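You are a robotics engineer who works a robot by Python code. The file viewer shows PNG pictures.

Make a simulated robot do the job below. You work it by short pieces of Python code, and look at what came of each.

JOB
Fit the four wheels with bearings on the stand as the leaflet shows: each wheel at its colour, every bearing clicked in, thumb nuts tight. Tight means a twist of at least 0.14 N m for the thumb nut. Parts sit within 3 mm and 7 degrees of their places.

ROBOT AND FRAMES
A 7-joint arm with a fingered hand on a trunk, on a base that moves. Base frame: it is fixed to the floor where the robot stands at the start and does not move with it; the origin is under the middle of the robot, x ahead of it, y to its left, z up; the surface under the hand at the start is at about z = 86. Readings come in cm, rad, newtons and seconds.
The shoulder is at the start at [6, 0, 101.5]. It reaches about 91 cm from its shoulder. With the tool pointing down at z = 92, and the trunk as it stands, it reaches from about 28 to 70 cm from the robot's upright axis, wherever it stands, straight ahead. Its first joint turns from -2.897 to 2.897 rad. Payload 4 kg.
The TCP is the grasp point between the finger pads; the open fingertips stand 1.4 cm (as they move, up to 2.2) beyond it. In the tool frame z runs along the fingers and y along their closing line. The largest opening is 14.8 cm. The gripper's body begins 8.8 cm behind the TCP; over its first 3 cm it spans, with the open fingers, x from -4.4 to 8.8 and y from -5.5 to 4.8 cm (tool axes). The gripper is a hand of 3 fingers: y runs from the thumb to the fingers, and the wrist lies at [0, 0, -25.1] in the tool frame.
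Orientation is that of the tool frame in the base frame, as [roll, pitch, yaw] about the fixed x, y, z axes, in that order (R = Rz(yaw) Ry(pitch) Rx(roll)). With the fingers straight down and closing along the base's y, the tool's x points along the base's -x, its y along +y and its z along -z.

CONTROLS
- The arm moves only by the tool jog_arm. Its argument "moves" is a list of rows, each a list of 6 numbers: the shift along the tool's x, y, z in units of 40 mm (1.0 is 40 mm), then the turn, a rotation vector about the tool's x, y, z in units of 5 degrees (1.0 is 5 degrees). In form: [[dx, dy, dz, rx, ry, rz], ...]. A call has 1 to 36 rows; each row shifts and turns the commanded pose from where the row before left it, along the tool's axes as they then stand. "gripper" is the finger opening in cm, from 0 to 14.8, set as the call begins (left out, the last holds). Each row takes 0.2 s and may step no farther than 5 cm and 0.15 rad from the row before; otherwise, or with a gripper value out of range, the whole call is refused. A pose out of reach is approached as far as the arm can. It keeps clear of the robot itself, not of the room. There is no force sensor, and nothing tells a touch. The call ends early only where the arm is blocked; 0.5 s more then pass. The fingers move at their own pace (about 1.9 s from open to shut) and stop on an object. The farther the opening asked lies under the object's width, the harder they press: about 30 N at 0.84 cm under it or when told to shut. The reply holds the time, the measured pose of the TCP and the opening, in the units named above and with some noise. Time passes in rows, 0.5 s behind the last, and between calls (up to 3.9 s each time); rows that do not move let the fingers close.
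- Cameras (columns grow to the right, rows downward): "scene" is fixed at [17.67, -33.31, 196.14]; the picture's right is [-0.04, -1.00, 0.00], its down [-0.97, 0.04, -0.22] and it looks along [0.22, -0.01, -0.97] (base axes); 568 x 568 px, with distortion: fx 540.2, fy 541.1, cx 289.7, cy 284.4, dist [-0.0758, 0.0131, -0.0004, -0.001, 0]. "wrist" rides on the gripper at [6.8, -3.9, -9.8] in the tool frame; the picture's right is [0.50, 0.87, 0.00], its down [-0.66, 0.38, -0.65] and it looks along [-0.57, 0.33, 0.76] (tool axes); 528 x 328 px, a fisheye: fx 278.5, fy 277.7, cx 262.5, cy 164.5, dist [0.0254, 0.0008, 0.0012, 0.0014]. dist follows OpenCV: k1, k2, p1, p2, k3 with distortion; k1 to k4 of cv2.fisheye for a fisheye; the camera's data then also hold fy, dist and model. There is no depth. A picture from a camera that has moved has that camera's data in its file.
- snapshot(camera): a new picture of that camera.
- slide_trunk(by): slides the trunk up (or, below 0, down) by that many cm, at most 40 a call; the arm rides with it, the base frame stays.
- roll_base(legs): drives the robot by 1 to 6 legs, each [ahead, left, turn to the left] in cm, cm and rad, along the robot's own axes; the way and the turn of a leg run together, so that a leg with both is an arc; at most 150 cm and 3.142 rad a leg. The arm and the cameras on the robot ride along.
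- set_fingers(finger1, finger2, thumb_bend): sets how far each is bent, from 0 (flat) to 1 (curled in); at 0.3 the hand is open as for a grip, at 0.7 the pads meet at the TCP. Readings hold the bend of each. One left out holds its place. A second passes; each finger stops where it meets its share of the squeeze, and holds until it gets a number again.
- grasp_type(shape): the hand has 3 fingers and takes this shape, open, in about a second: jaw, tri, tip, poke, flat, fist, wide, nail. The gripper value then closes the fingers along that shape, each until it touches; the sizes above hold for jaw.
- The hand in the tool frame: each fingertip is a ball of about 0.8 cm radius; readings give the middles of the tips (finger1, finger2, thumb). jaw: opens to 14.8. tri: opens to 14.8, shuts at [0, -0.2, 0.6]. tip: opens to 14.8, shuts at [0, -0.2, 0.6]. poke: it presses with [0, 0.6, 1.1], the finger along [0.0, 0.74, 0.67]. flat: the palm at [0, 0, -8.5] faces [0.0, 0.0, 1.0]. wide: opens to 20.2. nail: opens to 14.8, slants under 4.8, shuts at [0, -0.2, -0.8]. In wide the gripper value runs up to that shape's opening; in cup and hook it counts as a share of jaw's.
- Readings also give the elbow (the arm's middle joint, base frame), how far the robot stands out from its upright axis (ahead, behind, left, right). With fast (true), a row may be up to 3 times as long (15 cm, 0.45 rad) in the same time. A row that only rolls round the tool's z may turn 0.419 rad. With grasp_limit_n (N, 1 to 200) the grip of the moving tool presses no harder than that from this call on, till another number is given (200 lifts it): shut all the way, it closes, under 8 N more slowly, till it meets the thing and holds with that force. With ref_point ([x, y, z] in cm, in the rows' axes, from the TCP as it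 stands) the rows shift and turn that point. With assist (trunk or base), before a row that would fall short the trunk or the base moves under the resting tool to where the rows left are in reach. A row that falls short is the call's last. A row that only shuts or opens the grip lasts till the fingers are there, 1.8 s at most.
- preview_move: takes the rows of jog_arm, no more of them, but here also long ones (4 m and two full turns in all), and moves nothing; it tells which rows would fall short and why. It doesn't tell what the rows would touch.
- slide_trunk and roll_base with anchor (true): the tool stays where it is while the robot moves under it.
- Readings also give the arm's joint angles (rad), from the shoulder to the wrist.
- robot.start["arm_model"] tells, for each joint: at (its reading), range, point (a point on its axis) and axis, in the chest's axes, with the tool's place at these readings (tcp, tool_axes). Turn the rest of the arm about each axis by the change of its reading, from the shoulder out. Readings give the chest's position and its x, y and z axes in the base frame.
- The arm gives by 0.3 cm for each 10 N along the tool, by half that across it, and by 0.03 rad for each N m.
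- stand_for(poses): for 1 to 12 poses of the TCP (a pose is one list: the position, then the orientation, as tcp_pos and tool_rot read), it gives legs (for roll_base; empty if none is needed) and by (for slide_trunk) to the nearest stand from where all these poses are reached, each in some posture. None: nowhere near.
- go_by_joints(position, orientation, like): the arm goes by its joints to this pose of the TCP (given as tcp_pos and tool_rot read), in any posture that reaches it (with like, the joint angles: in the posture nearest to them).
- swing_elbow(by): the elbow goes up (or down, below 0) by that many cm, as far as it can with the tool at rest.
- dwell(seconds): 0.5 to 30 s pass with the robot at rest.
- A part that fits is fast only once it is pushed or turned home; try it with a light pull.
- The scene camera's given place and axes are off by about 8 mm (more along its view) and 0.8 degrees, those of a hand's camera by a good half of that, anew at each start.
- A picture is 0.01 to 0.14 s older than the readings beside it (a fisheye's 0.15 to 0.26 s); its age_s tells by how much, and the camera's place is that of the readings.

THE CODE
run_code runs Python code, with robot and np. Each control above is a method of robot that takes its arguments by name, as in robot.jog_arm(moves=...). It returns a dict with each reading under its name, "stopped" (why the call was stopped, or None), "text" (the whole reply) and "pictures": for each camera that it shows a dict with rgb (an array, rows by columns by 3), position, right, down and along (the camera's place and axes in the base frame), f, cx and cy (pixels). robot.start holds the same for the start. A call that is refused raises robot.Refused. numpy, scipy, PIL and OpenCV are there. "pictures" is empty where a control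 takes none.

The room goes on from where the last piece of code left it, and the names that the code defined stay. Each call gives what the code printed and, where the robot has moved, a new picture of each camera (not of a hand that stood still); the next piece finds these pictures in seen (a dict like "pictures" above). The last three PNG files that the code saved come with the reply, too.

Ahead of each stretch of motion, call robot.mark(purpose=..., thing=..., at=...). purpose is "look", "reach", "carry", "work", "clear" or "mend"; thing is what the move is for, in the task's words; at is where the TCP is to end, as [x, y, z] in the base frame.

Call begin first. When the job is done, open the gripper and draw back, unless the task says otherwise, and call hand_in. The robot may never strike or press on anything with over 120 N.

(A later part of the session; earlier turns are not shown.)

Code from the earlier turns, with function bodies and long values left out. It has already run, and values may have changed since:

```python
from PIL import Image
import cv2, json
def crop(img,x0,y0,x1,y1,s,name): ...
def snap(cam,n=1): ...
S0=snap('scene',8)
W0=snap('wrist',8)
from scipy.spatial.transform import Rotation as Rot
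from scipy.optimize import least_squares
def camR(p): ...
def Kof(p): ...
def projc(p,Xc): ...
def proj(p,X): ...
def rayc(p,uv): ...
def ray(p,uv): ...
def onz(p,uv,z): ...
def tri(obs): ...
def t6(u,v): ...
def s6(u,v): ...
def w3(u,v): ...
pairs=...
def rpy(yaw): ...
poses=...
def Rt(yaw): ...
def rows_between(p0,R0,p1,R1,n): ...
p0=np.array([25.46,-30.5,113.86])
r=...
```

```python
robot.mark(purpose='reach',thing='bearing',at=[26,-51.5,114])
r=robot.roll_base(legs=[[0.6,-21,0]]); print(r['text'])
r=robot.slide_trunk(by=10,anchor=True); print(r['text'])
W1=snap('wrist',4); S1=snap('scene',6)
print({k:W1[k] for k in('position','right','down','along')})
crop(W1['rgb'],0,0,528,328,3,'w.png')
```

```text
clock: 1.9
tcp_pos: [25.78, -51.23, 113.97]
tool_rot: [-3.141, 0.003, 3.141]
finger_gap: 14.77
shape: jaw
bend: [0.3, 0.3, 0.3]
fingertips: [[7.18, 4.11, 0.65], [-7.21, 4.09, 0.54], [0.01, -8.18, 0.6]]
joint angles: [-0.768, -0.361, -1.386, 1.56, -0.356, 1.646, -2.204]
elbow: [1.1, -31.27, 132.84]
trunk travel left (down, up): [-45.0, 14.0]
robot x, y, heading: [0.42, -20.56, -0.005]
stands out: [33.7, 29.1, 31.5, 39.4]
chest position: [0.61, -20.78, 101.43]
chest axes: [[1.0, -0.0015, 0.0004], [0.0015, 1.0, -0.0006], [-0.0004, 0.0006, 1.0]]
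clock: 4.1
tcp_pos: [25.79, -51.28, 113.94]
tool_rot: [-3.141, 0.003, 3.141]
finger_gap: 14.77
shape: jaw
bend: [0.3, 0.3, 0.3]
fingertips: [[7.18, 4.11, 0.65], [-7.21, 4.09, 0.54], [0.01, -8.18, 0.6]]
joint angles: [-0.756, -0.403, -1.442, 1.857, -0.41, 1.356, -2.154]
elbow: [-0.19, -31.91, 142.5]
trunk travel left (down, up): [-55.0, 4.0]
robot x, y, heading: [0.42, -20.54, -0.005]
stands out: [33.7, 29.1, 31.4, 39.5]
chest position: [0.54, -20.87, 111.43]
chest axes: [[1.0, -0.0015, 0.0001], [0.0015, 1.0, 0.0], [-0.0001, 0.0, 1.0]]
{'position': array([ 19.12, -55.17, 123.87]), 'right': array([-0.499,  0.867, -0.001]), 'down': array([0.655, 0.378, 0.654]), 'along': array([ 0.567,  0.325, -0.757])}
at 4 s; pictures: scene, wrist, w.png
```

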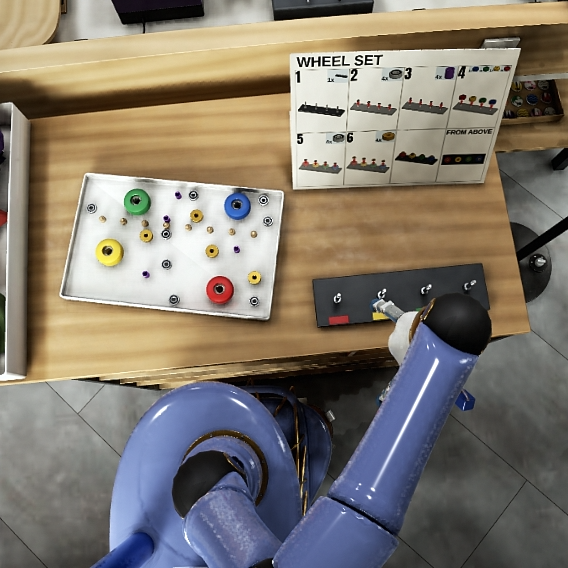

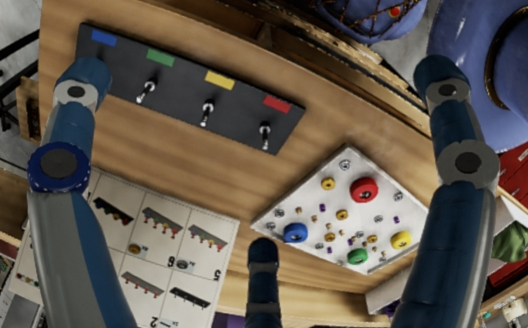

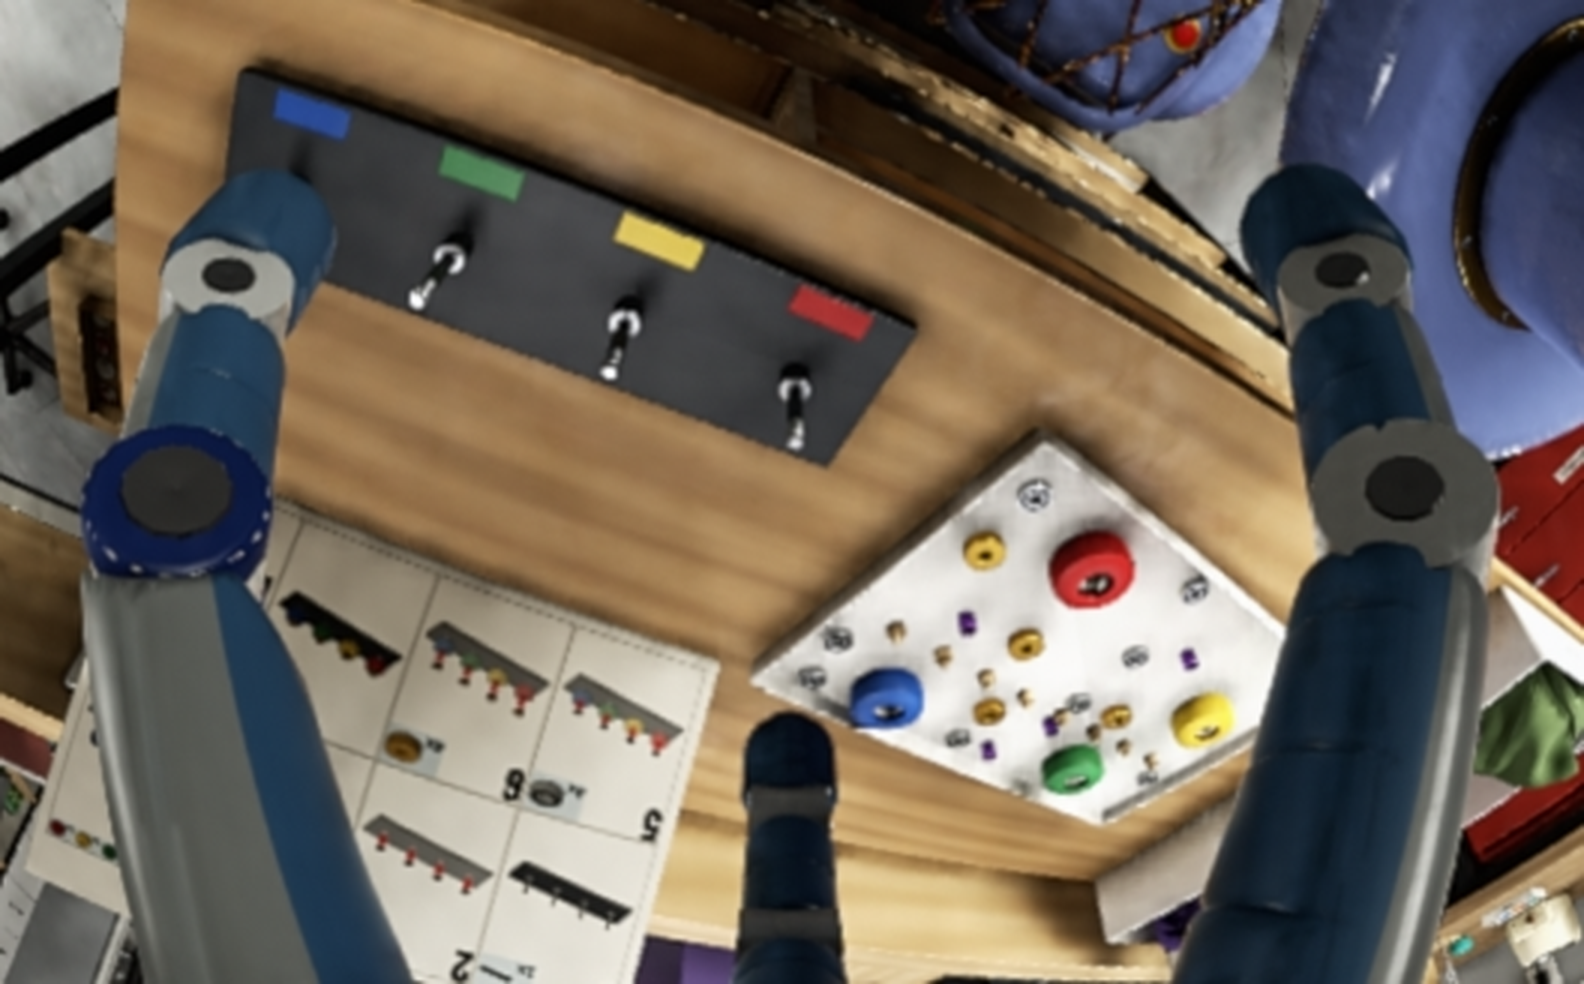

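```python
for i in range(3):
    r=robot.snapshot(camera='wrist'); p=r['pictures']['wrist']; print(r.keys(),p['position'],p['along'],p['age_s'])
print(seen['wrist']['position'],seen['wrist']['along'].tolist(),seen['wrist']['right'].tolist(),seen['wrist']['down'].tolist())
crop(W1['rgb'],70,10,320,165,6,'w1.png')
crop(S1['rgb'],50,160,300,330,6,'tray.png')
```

```text
dict_keys(['stopped', 'text', 'taken', 'pictures']) [ 19.12 -55.17 123.87] [ 0.567  0.325 -0.757] 0.192
dict_keys(['stopped', 'text', 'taken', 'pictures']) [ 19.12 -55.17 123.87] [ 0.567  0.325 -0.757] 0.192
dict_keys(['stopped', 'text', 'taken', 'pictures']) [ 19.12 -55.17 123.87] [ 0.567  0.325 -0.757] 0.192
[ 19.12 -55.17 123.87] [0.5671, 0.3254, -0.7567] [-0.499, 0.8666, -0.0012] [0.6553, 0.3783, 0.6538]
at 4 s; pictures: w1.png, tray.png
```

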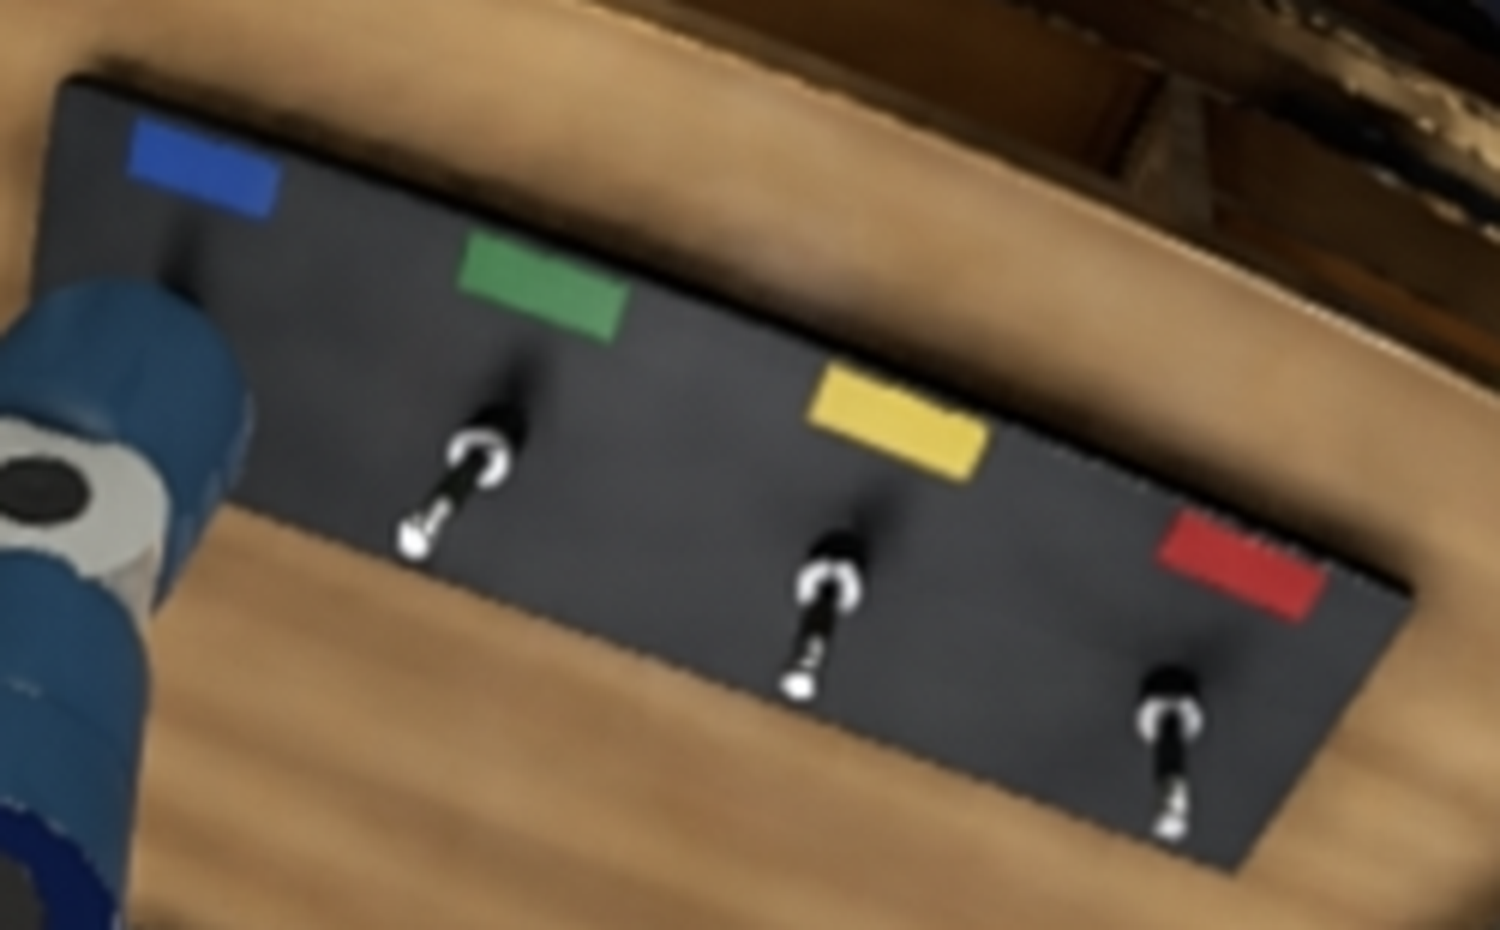

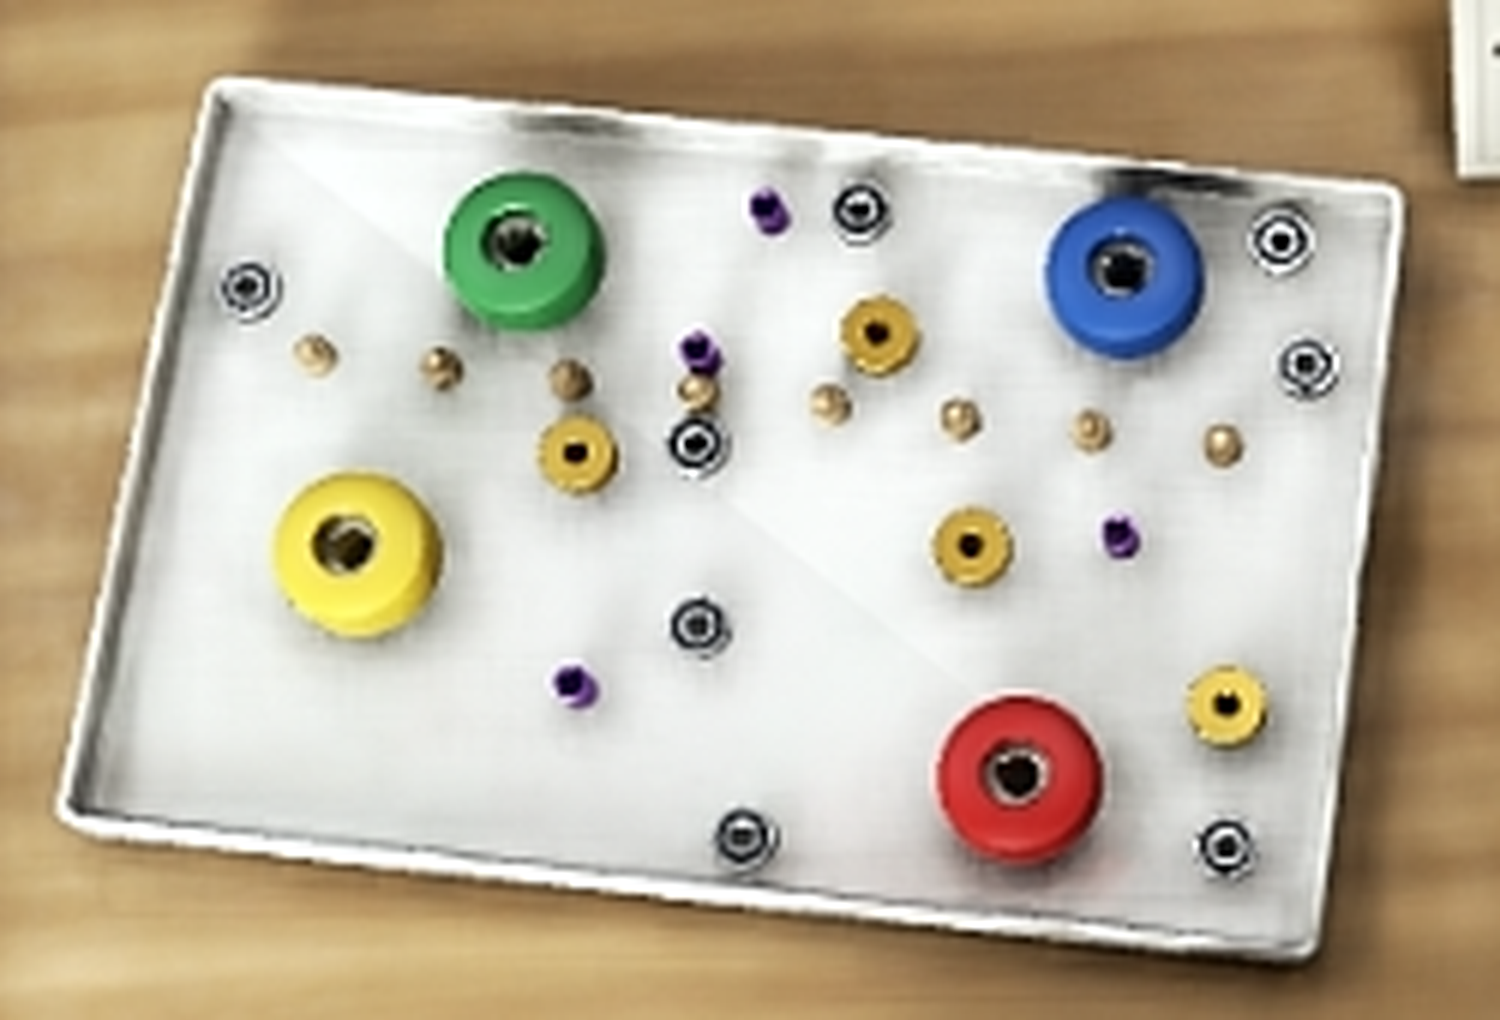

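```python
# nominal wrist camera in tool frame
tl=np.arccos(0.7559)
a_=np.array([-np.sin(tl)*np.cos(np.pi/6),np.sin(tl)*0.5,np.cos(tl)]); r_=np.array([0.5,np.sqrt(3)/2,0]); d_=np.cross(a_,r_)
RC=np.array([r_,d_,a_]).T; TC=np.array([6.755,-3.9,-9.8])
def toolpose(p):
    R=camR(p)@RC.T; return p['position']-R@TC,R
FR={'S':S0,'W0':W0,'W1':W1}; OBS=[]
for k,(a,b) in pairs.items():
    if k.startswith('lab'): continue
    sg=1.0 if k[0] in 'wtsp' or k.startswith('ax') else 0.5
    OBS+= [('S',k,a,sg*0.6),('W0',k,b,sg)]
w1={'b_a':(1034,496),'b_b':(1196,591),'b_c':(1136,658),'b_d':(1078,705),'b_e':(838,641),'b_f':(812,680),'b_g':(958,740),'n_a':(985,555),'n_b':(1026,648),'n_c':(989,715),'n_d':(1117,719),
'w_r':(1096,584),'w_b':(887,710),'w_g':(1074,779),'w_y':(1207,731),'s_a':(967,623),'s_b':(1189,660),'s_c':(1050,727),'s_d':(989,750),'p1':(897,631),'p2':(943,656),'p3':(986,678),'p4':(1024,697),'p8':(1150,762),
'st_c1':(916,327),'st_c2':(828,466),'tr1':(755,675)}
for k,v in w1.items(): OBS.append(('W1',k,w3(*v),1.0 if k[0] in 'wtsp' else 0.5))
def z6(u,v): return np.array([70+(u+.5)/6-.5,10+(v+.5)/6-.5])
OBS+=[('W1','ax_r_top',z6(1171,826),.5),('W1','ax_r_sh',z6(1169,720),.5),('W1','ax_y_top',z6(798,686),.5),('W1','ax_y_sh',z6(828,590),.5),('W1','ax_g_top',z6(413,542),.5),('W1','ax_g_sh',z6(477,459),.5),
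('S','ax_y_top',s6(506,242),.6),('S','ax_y_sh',s6(487,269),.6),('W0','ax_y_top',np.array([379/6-.4,405/6-.4]),1.),('W0','ax_y_sh',np.array([472/6-.4,336/6-.4]),1.)]
def blob(p,uv,rad):
    # centroid of the coloured patch round uv (chroma weighted)
    im=p['rgb'].astype(float); u,v=int(round(uv[0])),int(round(uv[1]))
    x0,x1,y0,y1=max(u-rad,0),u+rad+1,max(v-rad,0),v+rad+1
    w=im[y0:y1,x0:x1]; c=im[v-1:v+2,u-1:u+2].mean((0,1)); c=c-c.mean()
    ch=w-w.mean(2,keepdims=True); s=(ch@c)/(c@c); res=np.linalg.norm(ch-s[...,None]*c,axis=2)/np.linalg.norm(c)
    big=cv2.resize(s,None,fx=6,fy=6,interpolation=cv2.INTER_CUBIC); rb=cv2.resize(res,None,fx=6,fy=6)
    m=((big>0.55)&(rb<0.35)).astype(np.uint8); n,lab=cv2.connectedComponents(m); l=lab[(v-y0)*6+3,(u-x0)*6+3]
    ys,xs=np.nonzero(lab==l); return np.array([x0+(xs.mean()+.5)/6-.5,y0+(ys.mean()+.5)/6-.5]),len(xs)/36
for f,L in {'S':{'r':s6(232,420),'y':s6(496,393),'g':s6(755,367),'b':s6(1013,342)},'W0':{'r':w3(431,139),'y':w3(265,83),'g':w3(121,39)},'W1':{'r':w3(831,312),'y':w3(659,240),'g':w3(481,173),'b':w3(312,113)}}.items():
    for c,uv in L.items():
        q,a=blob(FR[f],uv,20); print(f,c,q-uv,a); OBS.append((f,'lab_'+c,q,0.25))
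CAL={'w':np.zeros(6),'s':np.zeros(6)}; DF={}; LM={}; EXTRA=[]
def fixcam(p,df=None,cal=None):
    cal=cal or CAL; q=dict(p)
    if p['model']=='fisheye':
        t,R=p.get('tp') or toolpose(p)
        if df is not None: t=t+df[:3]; R=Rot.from_rotvec(df[3:]).as_matrix()@R
        c=cal['w']; Rc=R@RC@Rot.from_rotvec(c[3:]).as_matrix(); pos=t+R@(TC+c[:3])
    else:
        c=cal['s']; Rc=camR(p)@Rot.from_rotvec(c[3:]).as_matrix(); pos=p['position']+c[:3]
    q['position']=pos;q['right'],q['down'],q['along']=Rc.T; return q
def BA(verbose=True):
    names=sorted({o[1] for o in OBS if sum(1 for x in OBS if x[1]==o[1])>1}); fr=[f for f in FR if FR[f]['model']=='fisheye' and any(o[0]==f for o in OBS)]
    for n in names:
        if n not in LM: LM[n]=tri([(fixcam(FR[o[0]]),o[2]) for o in OBS if o[1]==n])[0]
    x0=np.r_[CAL['w'],CAL['s'],np.concatenate([DF.get(f,np.zeros(6)) for f in fr]),np.concatenate([LM[n] for n in names])]
    G={f:[o for o in OBS if o[0]==f and o[1] in names] for f in FR}; G={f:(np.array([names.index(o[1]) for o in g]),np.array([o[2] for o in g]),np.array([o[3] for o in g]),g) for f,g in G.items() if g}
    def un(x): return {'w':x[:6],'s':x[6:12]},{f:x[12+6*i:18+6*i] for i,f in enumerate(fr)},x[12+6*len(fr):].reshape(-1,3)
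    def res(x):
        cal,df,X=un(x); out=[cal['w']/np.r_[[.3]*3,[.006]*3],cal['s']/np.r_[[.7]*3,[.01]*3]]
        for f in fr: out.append(df[f]/FR[f].get('sig',np.r_[[.08]*3,[.002]*3]))
        for f,(ix,uv,sg,g) in G.items(): out.append(((proj(fixcam(FR[f],df.get(f),cal),X[ix])-uv)/sg[:,None]).ravel())
        L=dict(zip(names,X))
        for e in EXTRA: out.append(np.ravel(e(cal,L)))
        return np.concatenate(out)
    s=least_squares(res,x0,loss='soft_l1',f_scale=2,x_scale='jac'); cal,df,X=un(s.x)
    CAL.update(cal);DF.update(df);LM.update(dict(zip(names,X)))
    cov=np.linalg.inv(s.jac.T@s.jac); sd=np.sqrt(np.diag(cov))
    if verbose:
        print('cal w',cal['w'][:3],cal['w'][3:]*1000,'sd',sd[:3],sd[3:6]*1000,'\ncal s',cal['s'][:3],cal['s'][3:]*1000)
        for f,(ix,uv,sg,g) in G.items():
            e=proj(fixcam(FR[f],df.get(f)),X[ix])-uv; print(f,'rms',np.sqrt((e**2).mean()).round(2),df[f][:3] if f in df else '',df[f][3:]*1000 if f in df else '',[(o[1],x.round(1).tolist()) for o,x,s_ in zip(g,e,sg) if np.abs(x).max()>2.5*s_])
    return dict(zip(names,sd[12+6*len(fr):].reshape(-1,3)))
def flat(prefix,sg):
    def f(cal,L):
        z=np.array([v[2] for k,v in L.items() if k.startswith(prefix)]); return (z-z.mean())/sg
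    return f
EXTRA+=[flat('b_',.02),flat('n_',.02),flat('lab_',.01),flat('w_',.1),flat('p',.1)]
sd=BA()
for k in LM: print(k,LM[k],sd[k])
```

```text
S r [ 0.156 -0.189] 134.36111111111111
S y [-0.107 -0.096] 135.02777777777777
S g [-0.02  -0.115] 135.94444444444446
S b [-0.058 -0.37 ] 130.61111111111111
W0 r [-0.663 -0.298] 273.1666666666667
W0 y [-0.388 -0.033] 239.19444444444446
W0 g [-0.299  0.21 ] 186.91666666666666
W1 r [-0.275  0.259] 235.25
W1 y [0.022 0.347] 280.94444444444446
W1 g [-0.165 -0.083] 270.6111111111111
W1 b [-0.345  0.352] 238.63888888888889
cal w [ 0.071 -0.032  0.005] [-6.089 -7.277  3.498] sd [0.292 0.287 0.284] [3.77  3.913 3.919] 
cal s [0.398 0.184 0.028] [-0.435  0.501 -6.512]
S rms 0.13   []
W0 rms 0.3 [-0.045 -0.004  0.042] [-0.213  0.014 -0.11 ] []
W1 rms 0.27 [ 0.04   0.002 -0.042] [ 0.288 -0.721 -0.634] []
ax_g_sh [ 40.456 -61.552  89.486] [0.397 0.354 0.47 ]
ax_g_top [ 40.63  -61.611  93.262] [0.396 0.35  0.456]
ax_r_sh [ 39.374 -43.595  89.212] [0.376 0.332 0.441]
ax_r_top [ 39.352 -43.553  93.545] [0.364 0.326 0.408]
ax_y_sh [ 39.906 -52.583  89.393] [0.383 0.335 0.452]
ax_y_top [ 39.944 -52.535  93.516] [0.372 0.33  0.42 ]
b_a [ 39.96  -26.717  87.25 ] [0.376 0.347 0.441]
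b_b [ 40.815 -10.123  87.252] [0.403 0.403 0.442]
b_c [48.412 -8.481 87.251] [0.432 0.419 0.442]
b_d [55.094 -8.249 87.251] [0.461 0.43  0.442]
b_e [ 57.209 -29.922  87.252] [0.441 0.369 0.442]
b_f [ 62.029 -29.112  87.253] [0.467 0.381 0.442]
b_g [ 63.758 -14.04   87.251] [0.496 0.424 0.442]
b_h [61.618  8.143 87.251] [0.531 0.523 0.442]
lab_b [ 37.086 -70.845  87.76 ] [0.38  0.371 0.397]
lab_g [ 36.509 -61.811  87.76 ] [0.367 0.345 0.397]
lab_r [ 35.363 -43.848  87.76 ] [0.356 0.324 0.396]
lab_y [ 35.935 -52.814  87.76 ] [0.359 0.329 0.397]
n_a [ 44.81  -26.882  87.914] [0.39  0.352 0.44 ]
n_b [ 50.794 -18.106  87.911] [0.425 0.385 0.441]
n_c [ 58.766 -14.851  87.909] [0.467 0.41  0.441]
n_d [54.696 -4.177 87.91 ] [0.467 0.446 0.441]
p1 [ 54.375 -26.897  87.15 ] [0.446 0.38  0.471]
p2 [ 55.051 -22.275  87.156] [0.454 0.392 0.471]
p3 [ 55.678 -17.636  87.159] [0.463 0.408 0.472]
p4 [ 56.383 -13.004  87.148] [0.474 0.426 0.472]
p8 [58.976  5.563 87.162] [0.525 0.52  0.474]
s_a [ 51.006 -23.32   87.517] [0.448 0.386 0.519]
s_b [46.304 -4.31  87.528] [0.458 0.461 0.53 ]
s_c [58.397 -8.392 87.394] [0.509 0.457 0.547]
s_d [ 63.66  -10.767  87.379] [0.535 0.456 0.555]
st_c1 [ 34.075 -39.522  87.14 ] [0.375 0.333 0.507]
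st_c2 [ 43.939 -38.869  87.423] [0.409 0.346 0.509]
tr1 [ 63.581 -33.337  87.497] [0.51  0.391 0.542]
tr2 [69.449  9.531 87.811] [0.639 0.594 0.674]
tr3 [42.344 13.554 87.58 ] [0.492 0.582 0.614]
w_b [ 60.398 -23.611  89.179] [0.478 0.396 0.465]
w_g [62.204 -2.147 89.175] [0.522 0.48  0.468]
w_r [ 42.372 -19.771  89.225] [0.4   0.377 0.463]
w_y [51.278  3.503 89.216] [0.479 0.493 0.467]
at 4 s; pictures: none, as the robot has not moved
```

```python
CMD={'p':np.array([25.83,-51.27,114.0]),'yaw':-0.0015,'tilt':np.eye(3)}
LOG=[]
def plan(wps,vmax=4.4,acc=1.5,rnd=3.0,vend=None,wmax=0.14):
    # wps: list of (x,y,z,yaw[,vmax of that leg]); returns list of (pos,yaw) per row
    pts=[np.r_[CMD['p'],CMD['yaw']]]+[np.array(w[:4],float) for w in wps]; vs=[w[4] if len(w)>4 else vmax for w in wps]
    D=[pts[0]];V=[vs[0]]
    def line(a,b,v):
        n=max(2,int((np.linalg.norm((b-a)[:3])+abs(b[3]-a[3])*10)/0.05))
        for t in np.linspace(0,1,n+1)[1:]: D.append(a+(b-a)*t);V.append(v)
    cur=pts[0]
    for i in range(1,len(pts)):
        b=pts[i]
        if i<len(pts)-1:
            la=np.linalg.norm((b-pts[i-1])[:3]);lb=np.linalg.norm((pts[i+1]-b)[:3]); rr=rnd[i-1] if hasattr(rnd,'__len__') else rnd
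            rr=min(rr,la*.5,lb*.5)
            if rr>1e-3:
                a1=b+(pts[i-1]-b)*rr/la; b1=b+(pts[i+1]-b)*rr/lb; line(cur,a1,vs[i-1])
                for t in np.linspace(0,1,40)[1:]: D.append((1-t)**2*a1+2*t*(1-t)*b+t*t*b1);V.append(max(min(vs[i-1],vs[i]),min(2.5,max(vs[i-1],vs[i]))))
                cur=b1; continue
        line(cur,b,vs[i-1]);cur=b
    D=np.array(D);V=np.array(V,float);dp=np.linalg.norm(np.diff(D[:,:3],axis=0),axis=1);dy=np.abs(np.diff(D[:,3]))
    ds=np.maximum(np.maximum(dp,dy*vmax/wmax),1e-9)
    v=V.copy();v[0]=0.3;v[-1]=0.3 if vend is None else vend; v=np.minimum(v,V)
    for i in range(1,len(v)): v[i]=min(v[i],np.sqrt(v[i-1]**2+2*acc*ds[i-1]))
    for i in range(len(v)-2,-1,-1): v[i]=min(v[i],np.sqrt(v[i+1]**2+2*acc*ds[i]))
    T=np.r_[0,np.cumsum(ds/((v[1:]+v[:-1])/2))]; n=max(1,int(np.ceil(T[-1]-1e-6)))
    tt=np.linspace(0,T[-1],n+1)[1:]
    return np.array([np.interp(tt,T,D[:,j]) for j in range(4)]).T
def torows(Q):
    rows=[];p=CMD['p'].copy();y=CMD['yaw']
    for q in Q:
        d=Rt(y).T@(q[:3]-p); rows.append([float(x) for x in list(d/4)+[0,0,-np.degrees(q[3]-y)/5]]); p=q[:3].copy();y=q[3]
    return rows
def yawof(R): return np.arctan2(-R[0,1],R[1,1])
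def run(Q,show=True,**kw):
    global LAST
    Q=np.array(Q)
    for i in range(0,len(Q),36):
        q=Q[i:i+36]; r=robot.jog_arm(moves=torows(q),**kw); CMD['p']=q[-1][:3].copy();CMD['yaw']=q[-1][3]; LAST=r
        Rm=Rot.from_euler('xyz',r['tool_rot']).as_matrix(); er=Rot.from_matrix(Rm@Rt(CMD['yaw']).T).as_rotvec()
        LOG.append((CMD['p'].copy(),CMD['yaw'],r))
        if show or r['stopped']:
            s=''
            if 'wrist' in r['pictures']:
                t,R=toolpose(r['pictures']['wrist']); s=f"cam-cmd {(t-CMD['p']).round(2)} {(Rot.from_matrix(R@Rt(CMD['yaw']).T).as_rotvec()*1000).round(1)}"
            print(f"t={r['clock']} n={len(q)} cmd {CMD['p'].round(2)} yaw {np.degrees(CMD['yaw']):.1f} | tcp-cmd {(np.array(r['tcp_pos'])-CMD['p']).round(2)} {(er*1000).round(1)} {s}\n   gap {r['finger_gap']} tips {r['fingertips']} bend {r['bend']} q {r['joint angles']} chest {r['chest position']} stopped {r['stopped']}")
        if r['stopped']: print(r['text']); break
    return r
def go(wps,gripper=None,limit=None,hold=0,pre=0,show=True,**kw):
    Q=list(plan(wps,**kw)); Q=[np.r_[CMD['p'],CMD['yaw']]]*pre+Q+[Q[-1]]*hold; k={}
    if gripper is not None: k['gripper']=gripper
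    if limit is not None: k['grasp_limit_n']=limit
    return run(Q,show=show,**k)
def grip(g,limit=None,n=1,show=True):
    k={'gripper':g}
    if limit is not None: k['grasp_limit_n']=limit
    return run([np.r_[CMD['p'],CMD['yaw']]]*n,show=show,**k)
def look(name,n=4):
    p=snap('wrist',n); p['cmd']=(CMD['p'].copy(),CMD['yaw']); p['read']=LAST; FR[name]=p; return p
robot.mark(purpose='reach',thing='bearing',at=[48.4,-8.5,88.4])
r=go([(48.4,-8.5,94.5,0)],gripper=3.2)
W=look('W2'); crop(W['rgb'],0,0,528,328,3,'w.png')
```

```text
t=8.1 n=15 cmd [48.4 -8.5 94.5] yaw 0.0 | tcp-cmd [ 0.11 -0.17  0.02] [-0.6 -3.  -0.6] 
   gap 3.12 tips [[1.9, 1.15, 0.61], [-1.98, 1.26, 0.61], [0.01, -2.41, 0.6]] bend [0.62, 0.62, 0.61] q [-0.92, 0.613, -0.822, 1.897, 0.574, 0.885, -1.761] chest [0.56, -20.86, 111.48] stopped None
at 8 s; pictures: scene, wrist, w.png
```

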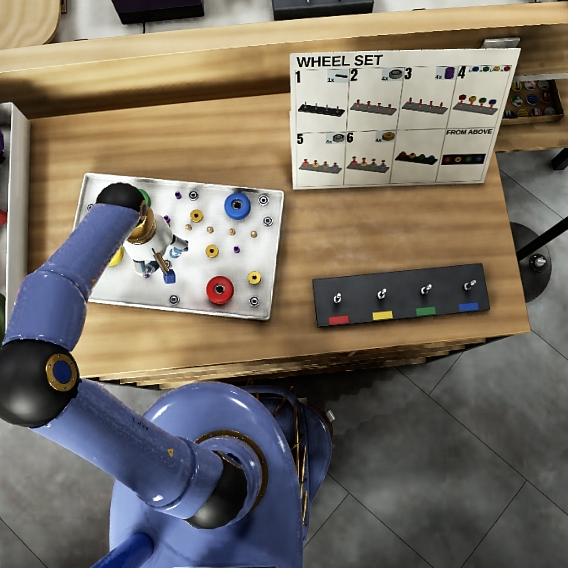

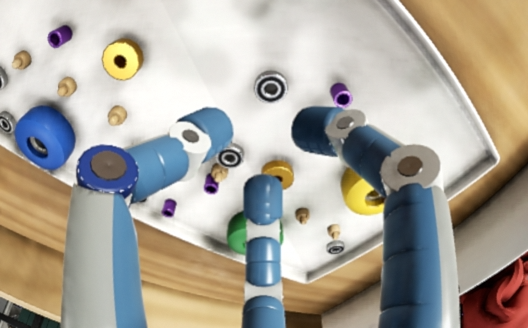

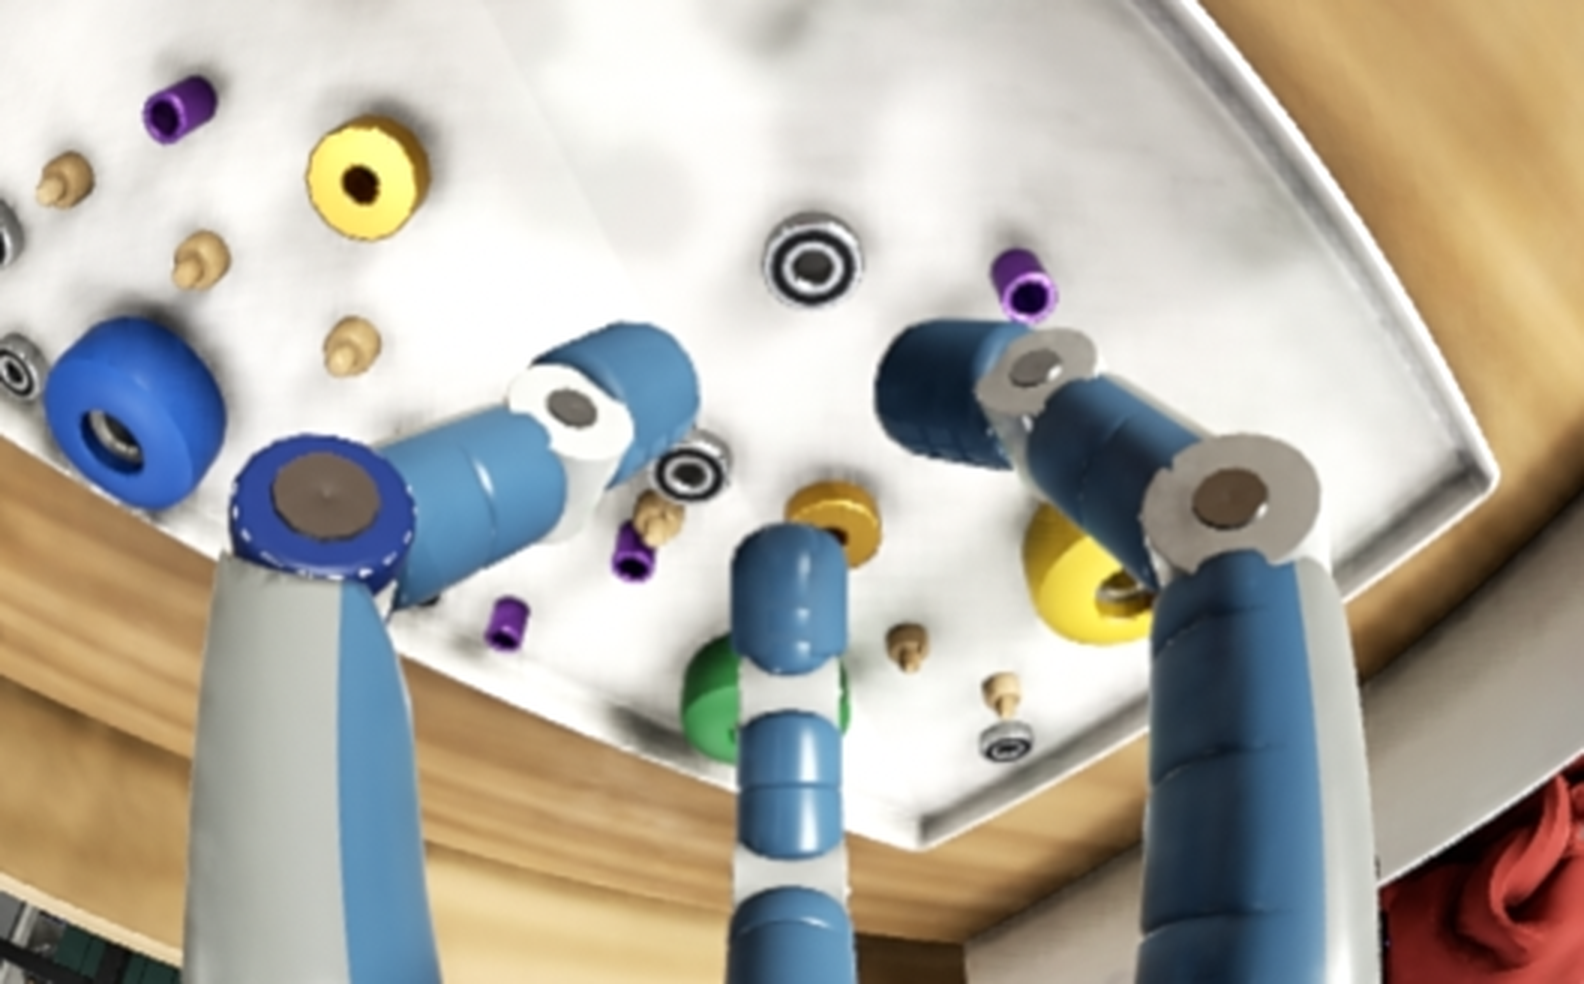

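```python
def zoom(p,c,r,s,name=None,pts=None,circ=None,gam=1.0):
    # enlarged crop round pixel c with a pixel grid on the border; optional overlays
    x0,y0=int(round(c[0]-r)),int(round(c[1]-r)); n=2*r
    M=np.array([[1/s,0,x0+0.5/s-0.5],[0,1/s,y0+0.5/s-0.5]])
    im=cv2.warpAffine(p['rgb'],M,(int(n*s),int(n*s)),flags=cv2.INTER_CUBIC|cv2.WARP_INVERSE_MAP)
    if gam!=1: im=(255*(im/255.)**gam).astype(np.uint8)
    f=lambda uv:((np.array(uv)-[x0,y0]+.5)*s-.5)
    st=5 if r<=25 else (10 if r<=70 else 20)
    for x in range(x0+(-x0)%st,x0+n,st):
        X=int(f((x,0))[0]); cv2.line(im,(X,0),(X,8),(255,0,0),1); cv2.putText(im,str(x),(X-12,20),0,0.38,(255,0,0),1)
    for y in range(y0+(-y0)%st,y0+n,st):
        Y=int(f((0,y))[1]); cv2.line(im,(0,Y),(8,Y),(255,0,0),1); cv2.putText(im,str(y),(10,Y+4),0,0.38,(255,0,0),1)
    for q in (pts if pts is not None else []): cv2.drawMarker(im,tuple(int(round(v)) for v in f(q)),(0,255,0),cv2.MARKER_CROSS,9,1)
    for C in (circ or []):
        for q in C: cv2.circle(im,tuple(int(round(v)) for v in f(q)),1,(255,0,255),-1)
    if name: Image.fromarray(im).save(name)
    return im
def tile(ims,name,cols=3):
    h=max(i.shape[0] for i in ims);w=max(i.shape[1] for i in ims);rows=(len(ims)+cols-1)//cols
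    T=np.zeros((h*rows,w*min(cols,len(ims)),3),np.uint8)
    for k,i in enumerate(ims): T[k//cols*h:k//cols*h+i.shape[0],k%cols*w:k%cols*w+i.shape[1]]=i
    Image.fromarray(T).save(name)
def circ3(c,r,n=48): 
    a=np.linspace(0,2*np.pi,n,endpoint=False); return np.array(c)+np.c_[r*np.cos(a),r*np.sin(a),0*a]
W=FR['W2']; Wc=fixcam(W)
t,R=toolpose(W); print(t-CMD['p'],Rot.from_matrix(R@Rt(0).T).as_rotvec()*1000)
tile([zoom(W,proj(Wc,LM[k])[0],r,480/2/r,pts=proj(Wc,LM[k])) for k,r in [('b_c',24),('n_b',24),('s_b',24),('s_a',24),('b_d',24),('w_b',40)]],'z.png')
zoom(W,(262,150),90,7,'z2.png');
```

```text
[ 0.198 -0.181 -0.043] [-1.608 -1.992 -0.771]
at 8 s; pictures: z.png, z2.png
```

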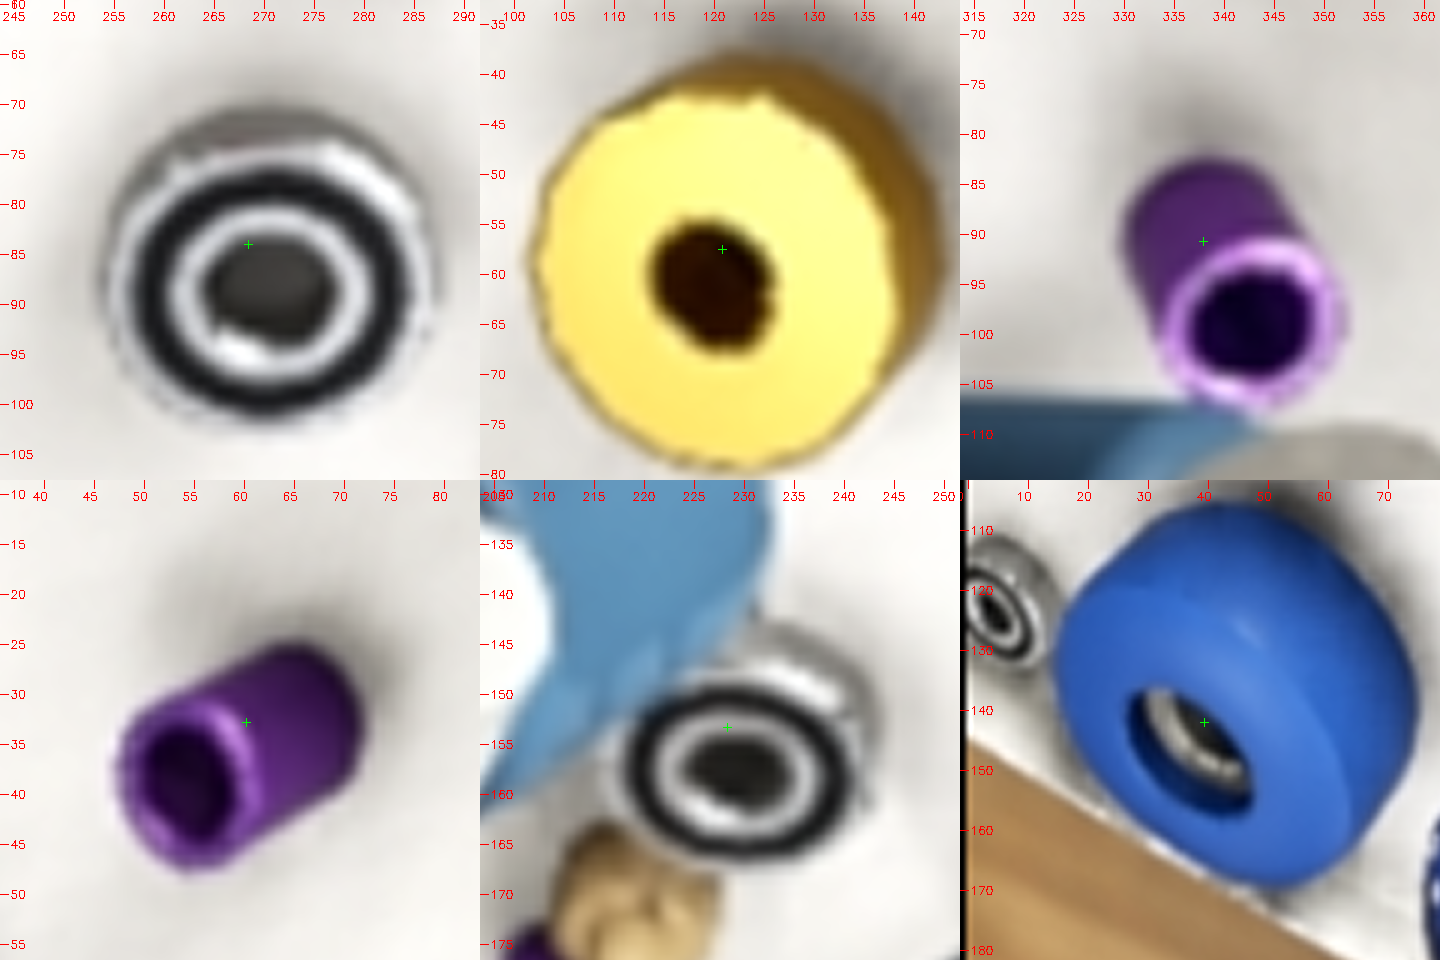

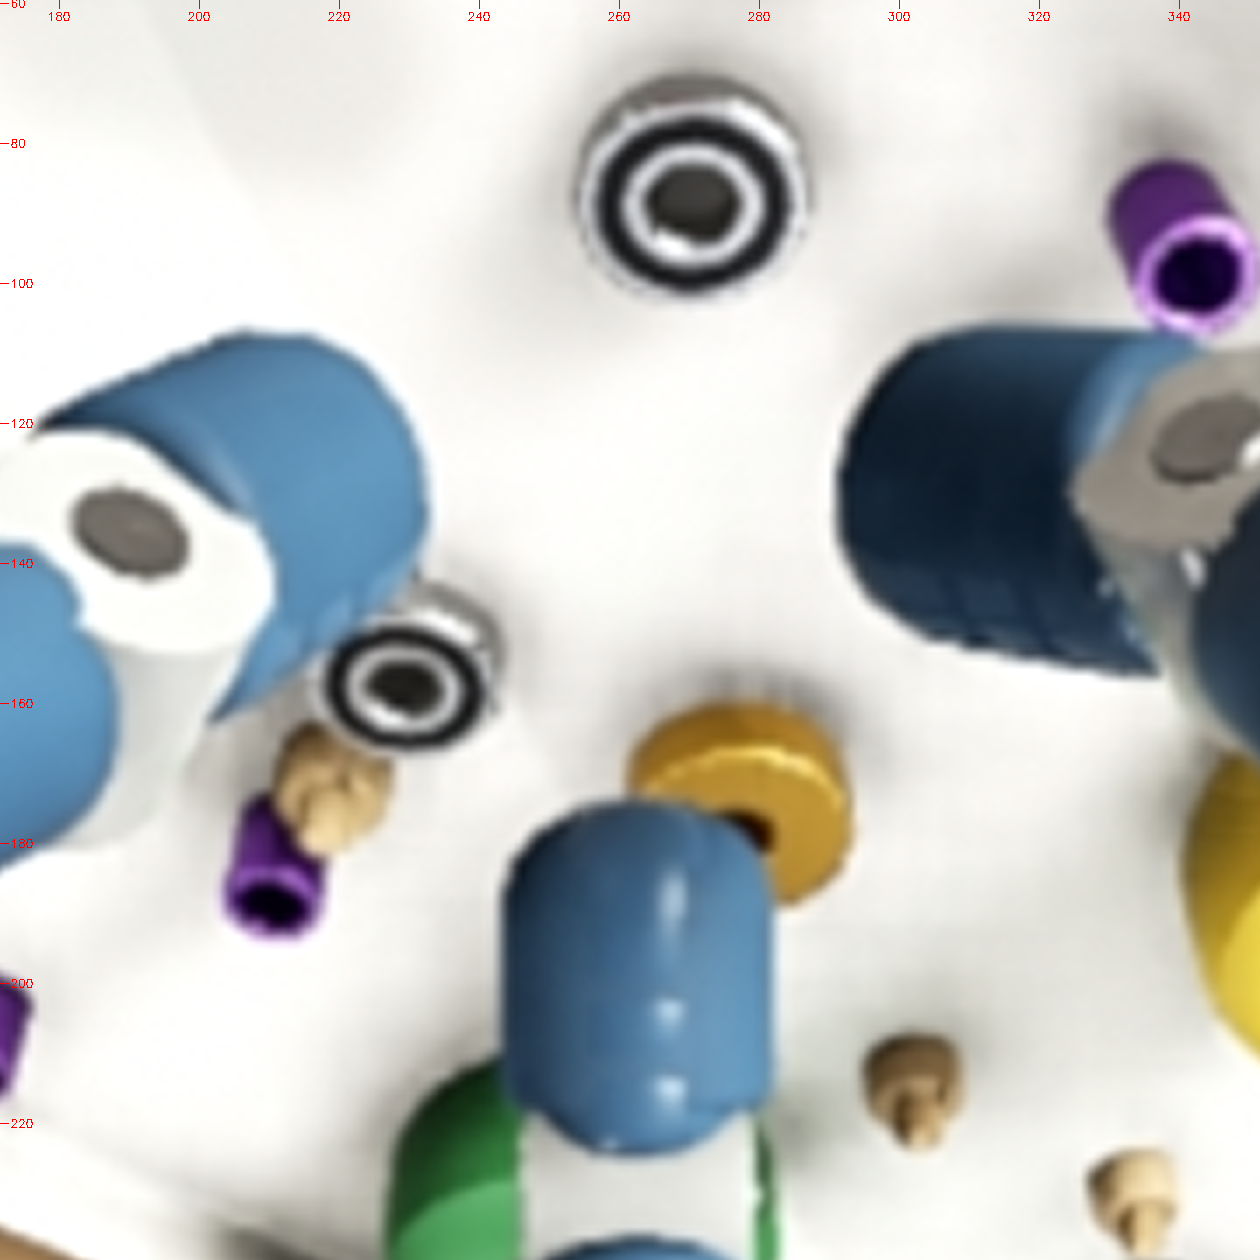

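```python
from scipy.ndimage import map_coordinates
from scipy.optimize import minimize
def samp(p,X):
    uv=proj(p,X); im=p['rgb'].astype(float)
    return np.stack([map_coordinates(im[...,k],[uv[:,1],uv[:,0]],order=1,mode='nearest') for k in range(3)],1)
def ringfit(p,c,r0,r1,search=0.3,arc=None):
    # centre of a radially symmetric pattern in the plane z=c[2]
    rs=np.linspace(r0,r1,14); an=np.linspace(0,2*np.pi,60,endpoint=False) if arc is None else np.linspace(arc[0],arc[1],50)
    G=np.stack([np.outer(rs,np.cos(an)),np.outer(rs,np.sin(an)),np.zeros((len(rs),len(an)))],-1).reshape(-1,3)
    def cost(xy):
        v=samp(p,G+[xy[0],xy[1],c[2]]).reshape(len(rs),len(an),3); m=np.median(v,1,keepdims=True)
        return np.sqrt(((v-m)**2).sum(2)+100).mean()/(m.std(0).mean()+5)
    g=np.arange(-search,search+1e-6,0.06); best=min(((cost((c[0]+a,c[1]+b)),c[0]+a,c[1]+b) for a in g for b in g))
    x0=np.array(best[1:]); s=minimize(cost,x0,method='Nelder-Mead',options={'xatol':1e-3,'fatol':1e-5,'initial_simplex':[x0,x0+[.03,0],x0+[0,.03]]})
    X=np.r_[s.x,c[2]]; return X,proj(p,X)[0],s.fun
def profile(p,c,rs):
    return np.array([np.median(samp(p,circ3(c,r)),0).mean() for r in rs])
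def setobs(f,k,uv,sg):
    global OBS
    OBS[:]=[o for o in OBS if not(o[0]==f and o[1]==k)]+[(f,k,np.array(uv,float),sg)]
for k,s in (('b_c',.5),('b_d',.5),('b_h',.6)):
    X,uv,c=ringfit(Wc,LM[k],0.3,1.0,s); print(k,X,uv,c); setobs('W2',k,uv,0.3)
X,uv,c=ringfit(Wc,LM['n_b'],0.25,0.7,.4); print(X,uv,c); setobs('W2','n_b',uv,.3)
setobs('W2','b_e',(4.2,124),.7)
for f in ('S','W0','W1'):
    pc=fixcam(S1 if f=='S' else FR[f],DF.get(f))
    for o in list(OBS):
        if o[0]==f and o[1][:2] in('b_','n_') and (f=='S' or o[1][:2]=='n_'):
            c0=onz(pc,o[2],LM[o[1]][2])[0]
            X,uv,c=ringfit(pc,c0,0.15,0.95 if o[1][0]=='b' else 0.9,0.15); setobs(f,o[1],uv,0.2 if f=='S' else .35)
sd=BA()
for k in LM:
    if k[0] in 'bna': print(k,LM[k],sd[k])
Wc=fixcam(W,DF['W2'])
rs=np.arange(0.2,1.35,0.05); print(np.c_[rs,profile(Wc,LM['b_c'],rs)].T)
b=LM['b_c'];n=LM['n_b']
tile([zoom(W,proj(Wc,b)[0],24,12,circ=[proj(Wc,circ3(b,1.1)),proj(Wc,circ3(b-[0,0,.7],1.1)),proj(Wc,circ3(b,.4))]),zoom(W,proj(Wc,n)[0],26,11,circ=[proj(Wc,circ3(n,1.4)),proj(Wc,circ3(n-[0,0,1.0],1.4)),proj(Wc,circ3(n,.4))])],'z.png')
```

```text
b_c [48.66  -8.174 87.251] [270.462  88.951] 0.3635805668532532
b_d [55.508 -7.968 87.251] [229.203 158.03 ] 0.5424647336609923
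b_h [62.245  8.599 87.251] [333.617 249.124] 1.2104556221503548
[ 51.083 -18.108  87.911] [119.725  61.186] 0.21164394079701646
cal w [-0.048 -0.011  0.045] [-8.411 -9.242  2.484] sd [0.29  0.285 0.28 ] [2.856 2.638 3.332] 
cal s [-0.266  0.097  0.231] [ 8.062 -1.246 -5.511]
S rms 0.15   []
W0 rms 0.32 [-0.02  0.03  0.08] [ 0.98  -0.656  0.182] []
W1 rms 0.28 [ 0.054  0.006 -0.008] [ 0.924 -1.53  -1.249] []
W2 rms 13.82 [-0.028 -0.037 -0.073] [-2.068  1.259  0.282] [('b_e', [-4.3, -43.5])]
ax_g_sh [ 40.776 -61.58   89.447] [0.369 0.326 0.407]
ax_g_top [ 40.921 -61.635  93.255] [0.37  0.324 0.406]
ax_r_sh [ 39.704 -43.565  89.177] [0.341 0.307 0.373]
ax_r_top [ 39.65  -43.528  93.54 ] [0.331 0.303 0.351]
ax_y_sh [ 40.228 -52.581  89.36 ] [0.353 0.31  0.388]
ax_y_top [ 40.235 -52.534  93.515] [0.344 0.307 0.365]
b_a [ 40.305 -26.643  87.159] [0.316 0.301 0.324]
b_b [41.23  -9.914 87.159] [0.316 0.312 0.325]
b_c [48.814 -8.23  87.157] [0.318 0.31  0.325]
b_d [55.634 -8.022 87.162] [0.331 0.313 0.325]
b_e [ 57.827 -29.778  87.151] [0.341 0.308 0.325]
b_f [ 62.512 -29.043  87.163] [0.35  0.31  0.325]
b_g [ 64.3   -13.841  87.16 ] [0.349 0.317 0.325]
b_h [62.293  8.511 87.162] [0.352 0.347 0.325]
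n_a [ 45.105 -26.824  88.062] [0.318 0.3   0.319]
n_b [ 51.103 -18.063  88.069] [0.32  0.307 0.318]
n_c [ 59.15 -14.68  88.06] [0.335 0.312 0.319]
n_d [55.077 -4.004 88.06 ] [0.33  0.32  0.319]
[[  0.2     0.25    0.3     0.35    0.4     0.45    0.5     0.55    0.6     0.65    0.7     0.75    0.8     0.85    0.9     0.95    1.      1.05
    1.1     1.15    1.2     1.25    1.3  ]
 [ 52.559  50.851  54.422  60.003  76.504 122.701 175.708 201.607 181.982 134.831  76.584  42.17   36.298  49.642  92.724 146.132 185.163 204.374
  198.771 207.532 198.993 211.481 213.786]]
at 8 s; pictures: z.png
```

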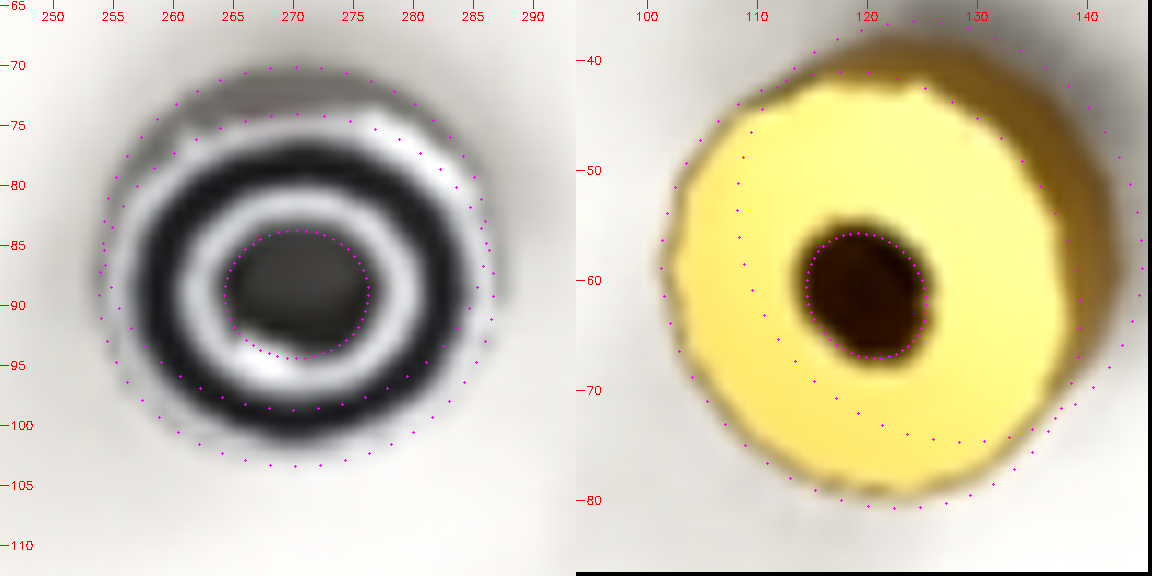

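```python
OBS[:]=[o for o in OBS if not(o[0]=='W2' and o[1]=='b_e')]; setobs('W2','b_f',(4.2,124),.7)
sd=BA(); print(LM['b_c'],sd['b_c'])
def toolcam(p):
    q=dict(p); c=CAL['w']; Rc=RC@Rot.from_rotvec(c[3:]).as_matrix(); q['position']=TC+c[:3]; q['right'],q['down'],q['along']=Rc.T; return q
def ball(pc,c,r,n=60):
    d=np.array(c)-pc['position'];L=np.linalg.norm(d);d/=L;a=np.cross(d,[1,0,0]);a/=np.linalg.norm(a);b=np.cross(d,a);t=np.linspace(0,2*np.pi,n)
    rr=r*np.sqrt(1-r*r/L/L); return proj(pc,np.array(c)-d*r*r/L+rr*(np.outer(np.cos(t),a)+np.outer(np.sin(t),b)))
tc=toolcam(W)
ims=[]
for f,tips in (('W2',LOG[0][2]['fingertips']),('W1',robot.start['fingertips'])):
    for t in tips: ims.append(zoom(FR[f],proj(tc,t)[0],40,6,circ=[ball(tc,t,.8)],pts=proj(tc,t)))
tile(ims,'z.png')
```

```text
cal w [0.028 0.019 0.033] [-9.504 -4.028  5.177] sd [0.288 0.285 0.279] [2.858 2.371 3.33 ] 
cal s [ 0.139 -0.084  0.183] [ 2.687 -4.36  -4.422]
S rms 0.13   []
W0 rms 0.31 [-0.033  0.012  0.143] [-0.398 -0.702 -0.955] []
W1 rms 0.27 [ 0.055  0.025 -0.03 ] [ 0.217 -1.247 -2.029] []
W2 rms 0.32 [-0.022 -0.036 -0.092] [0.615 1.206 2.391] []
[48.579 -8.147 87.447] [0.313 0.31  0.321]
at 8 s; pictures: z.png
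```

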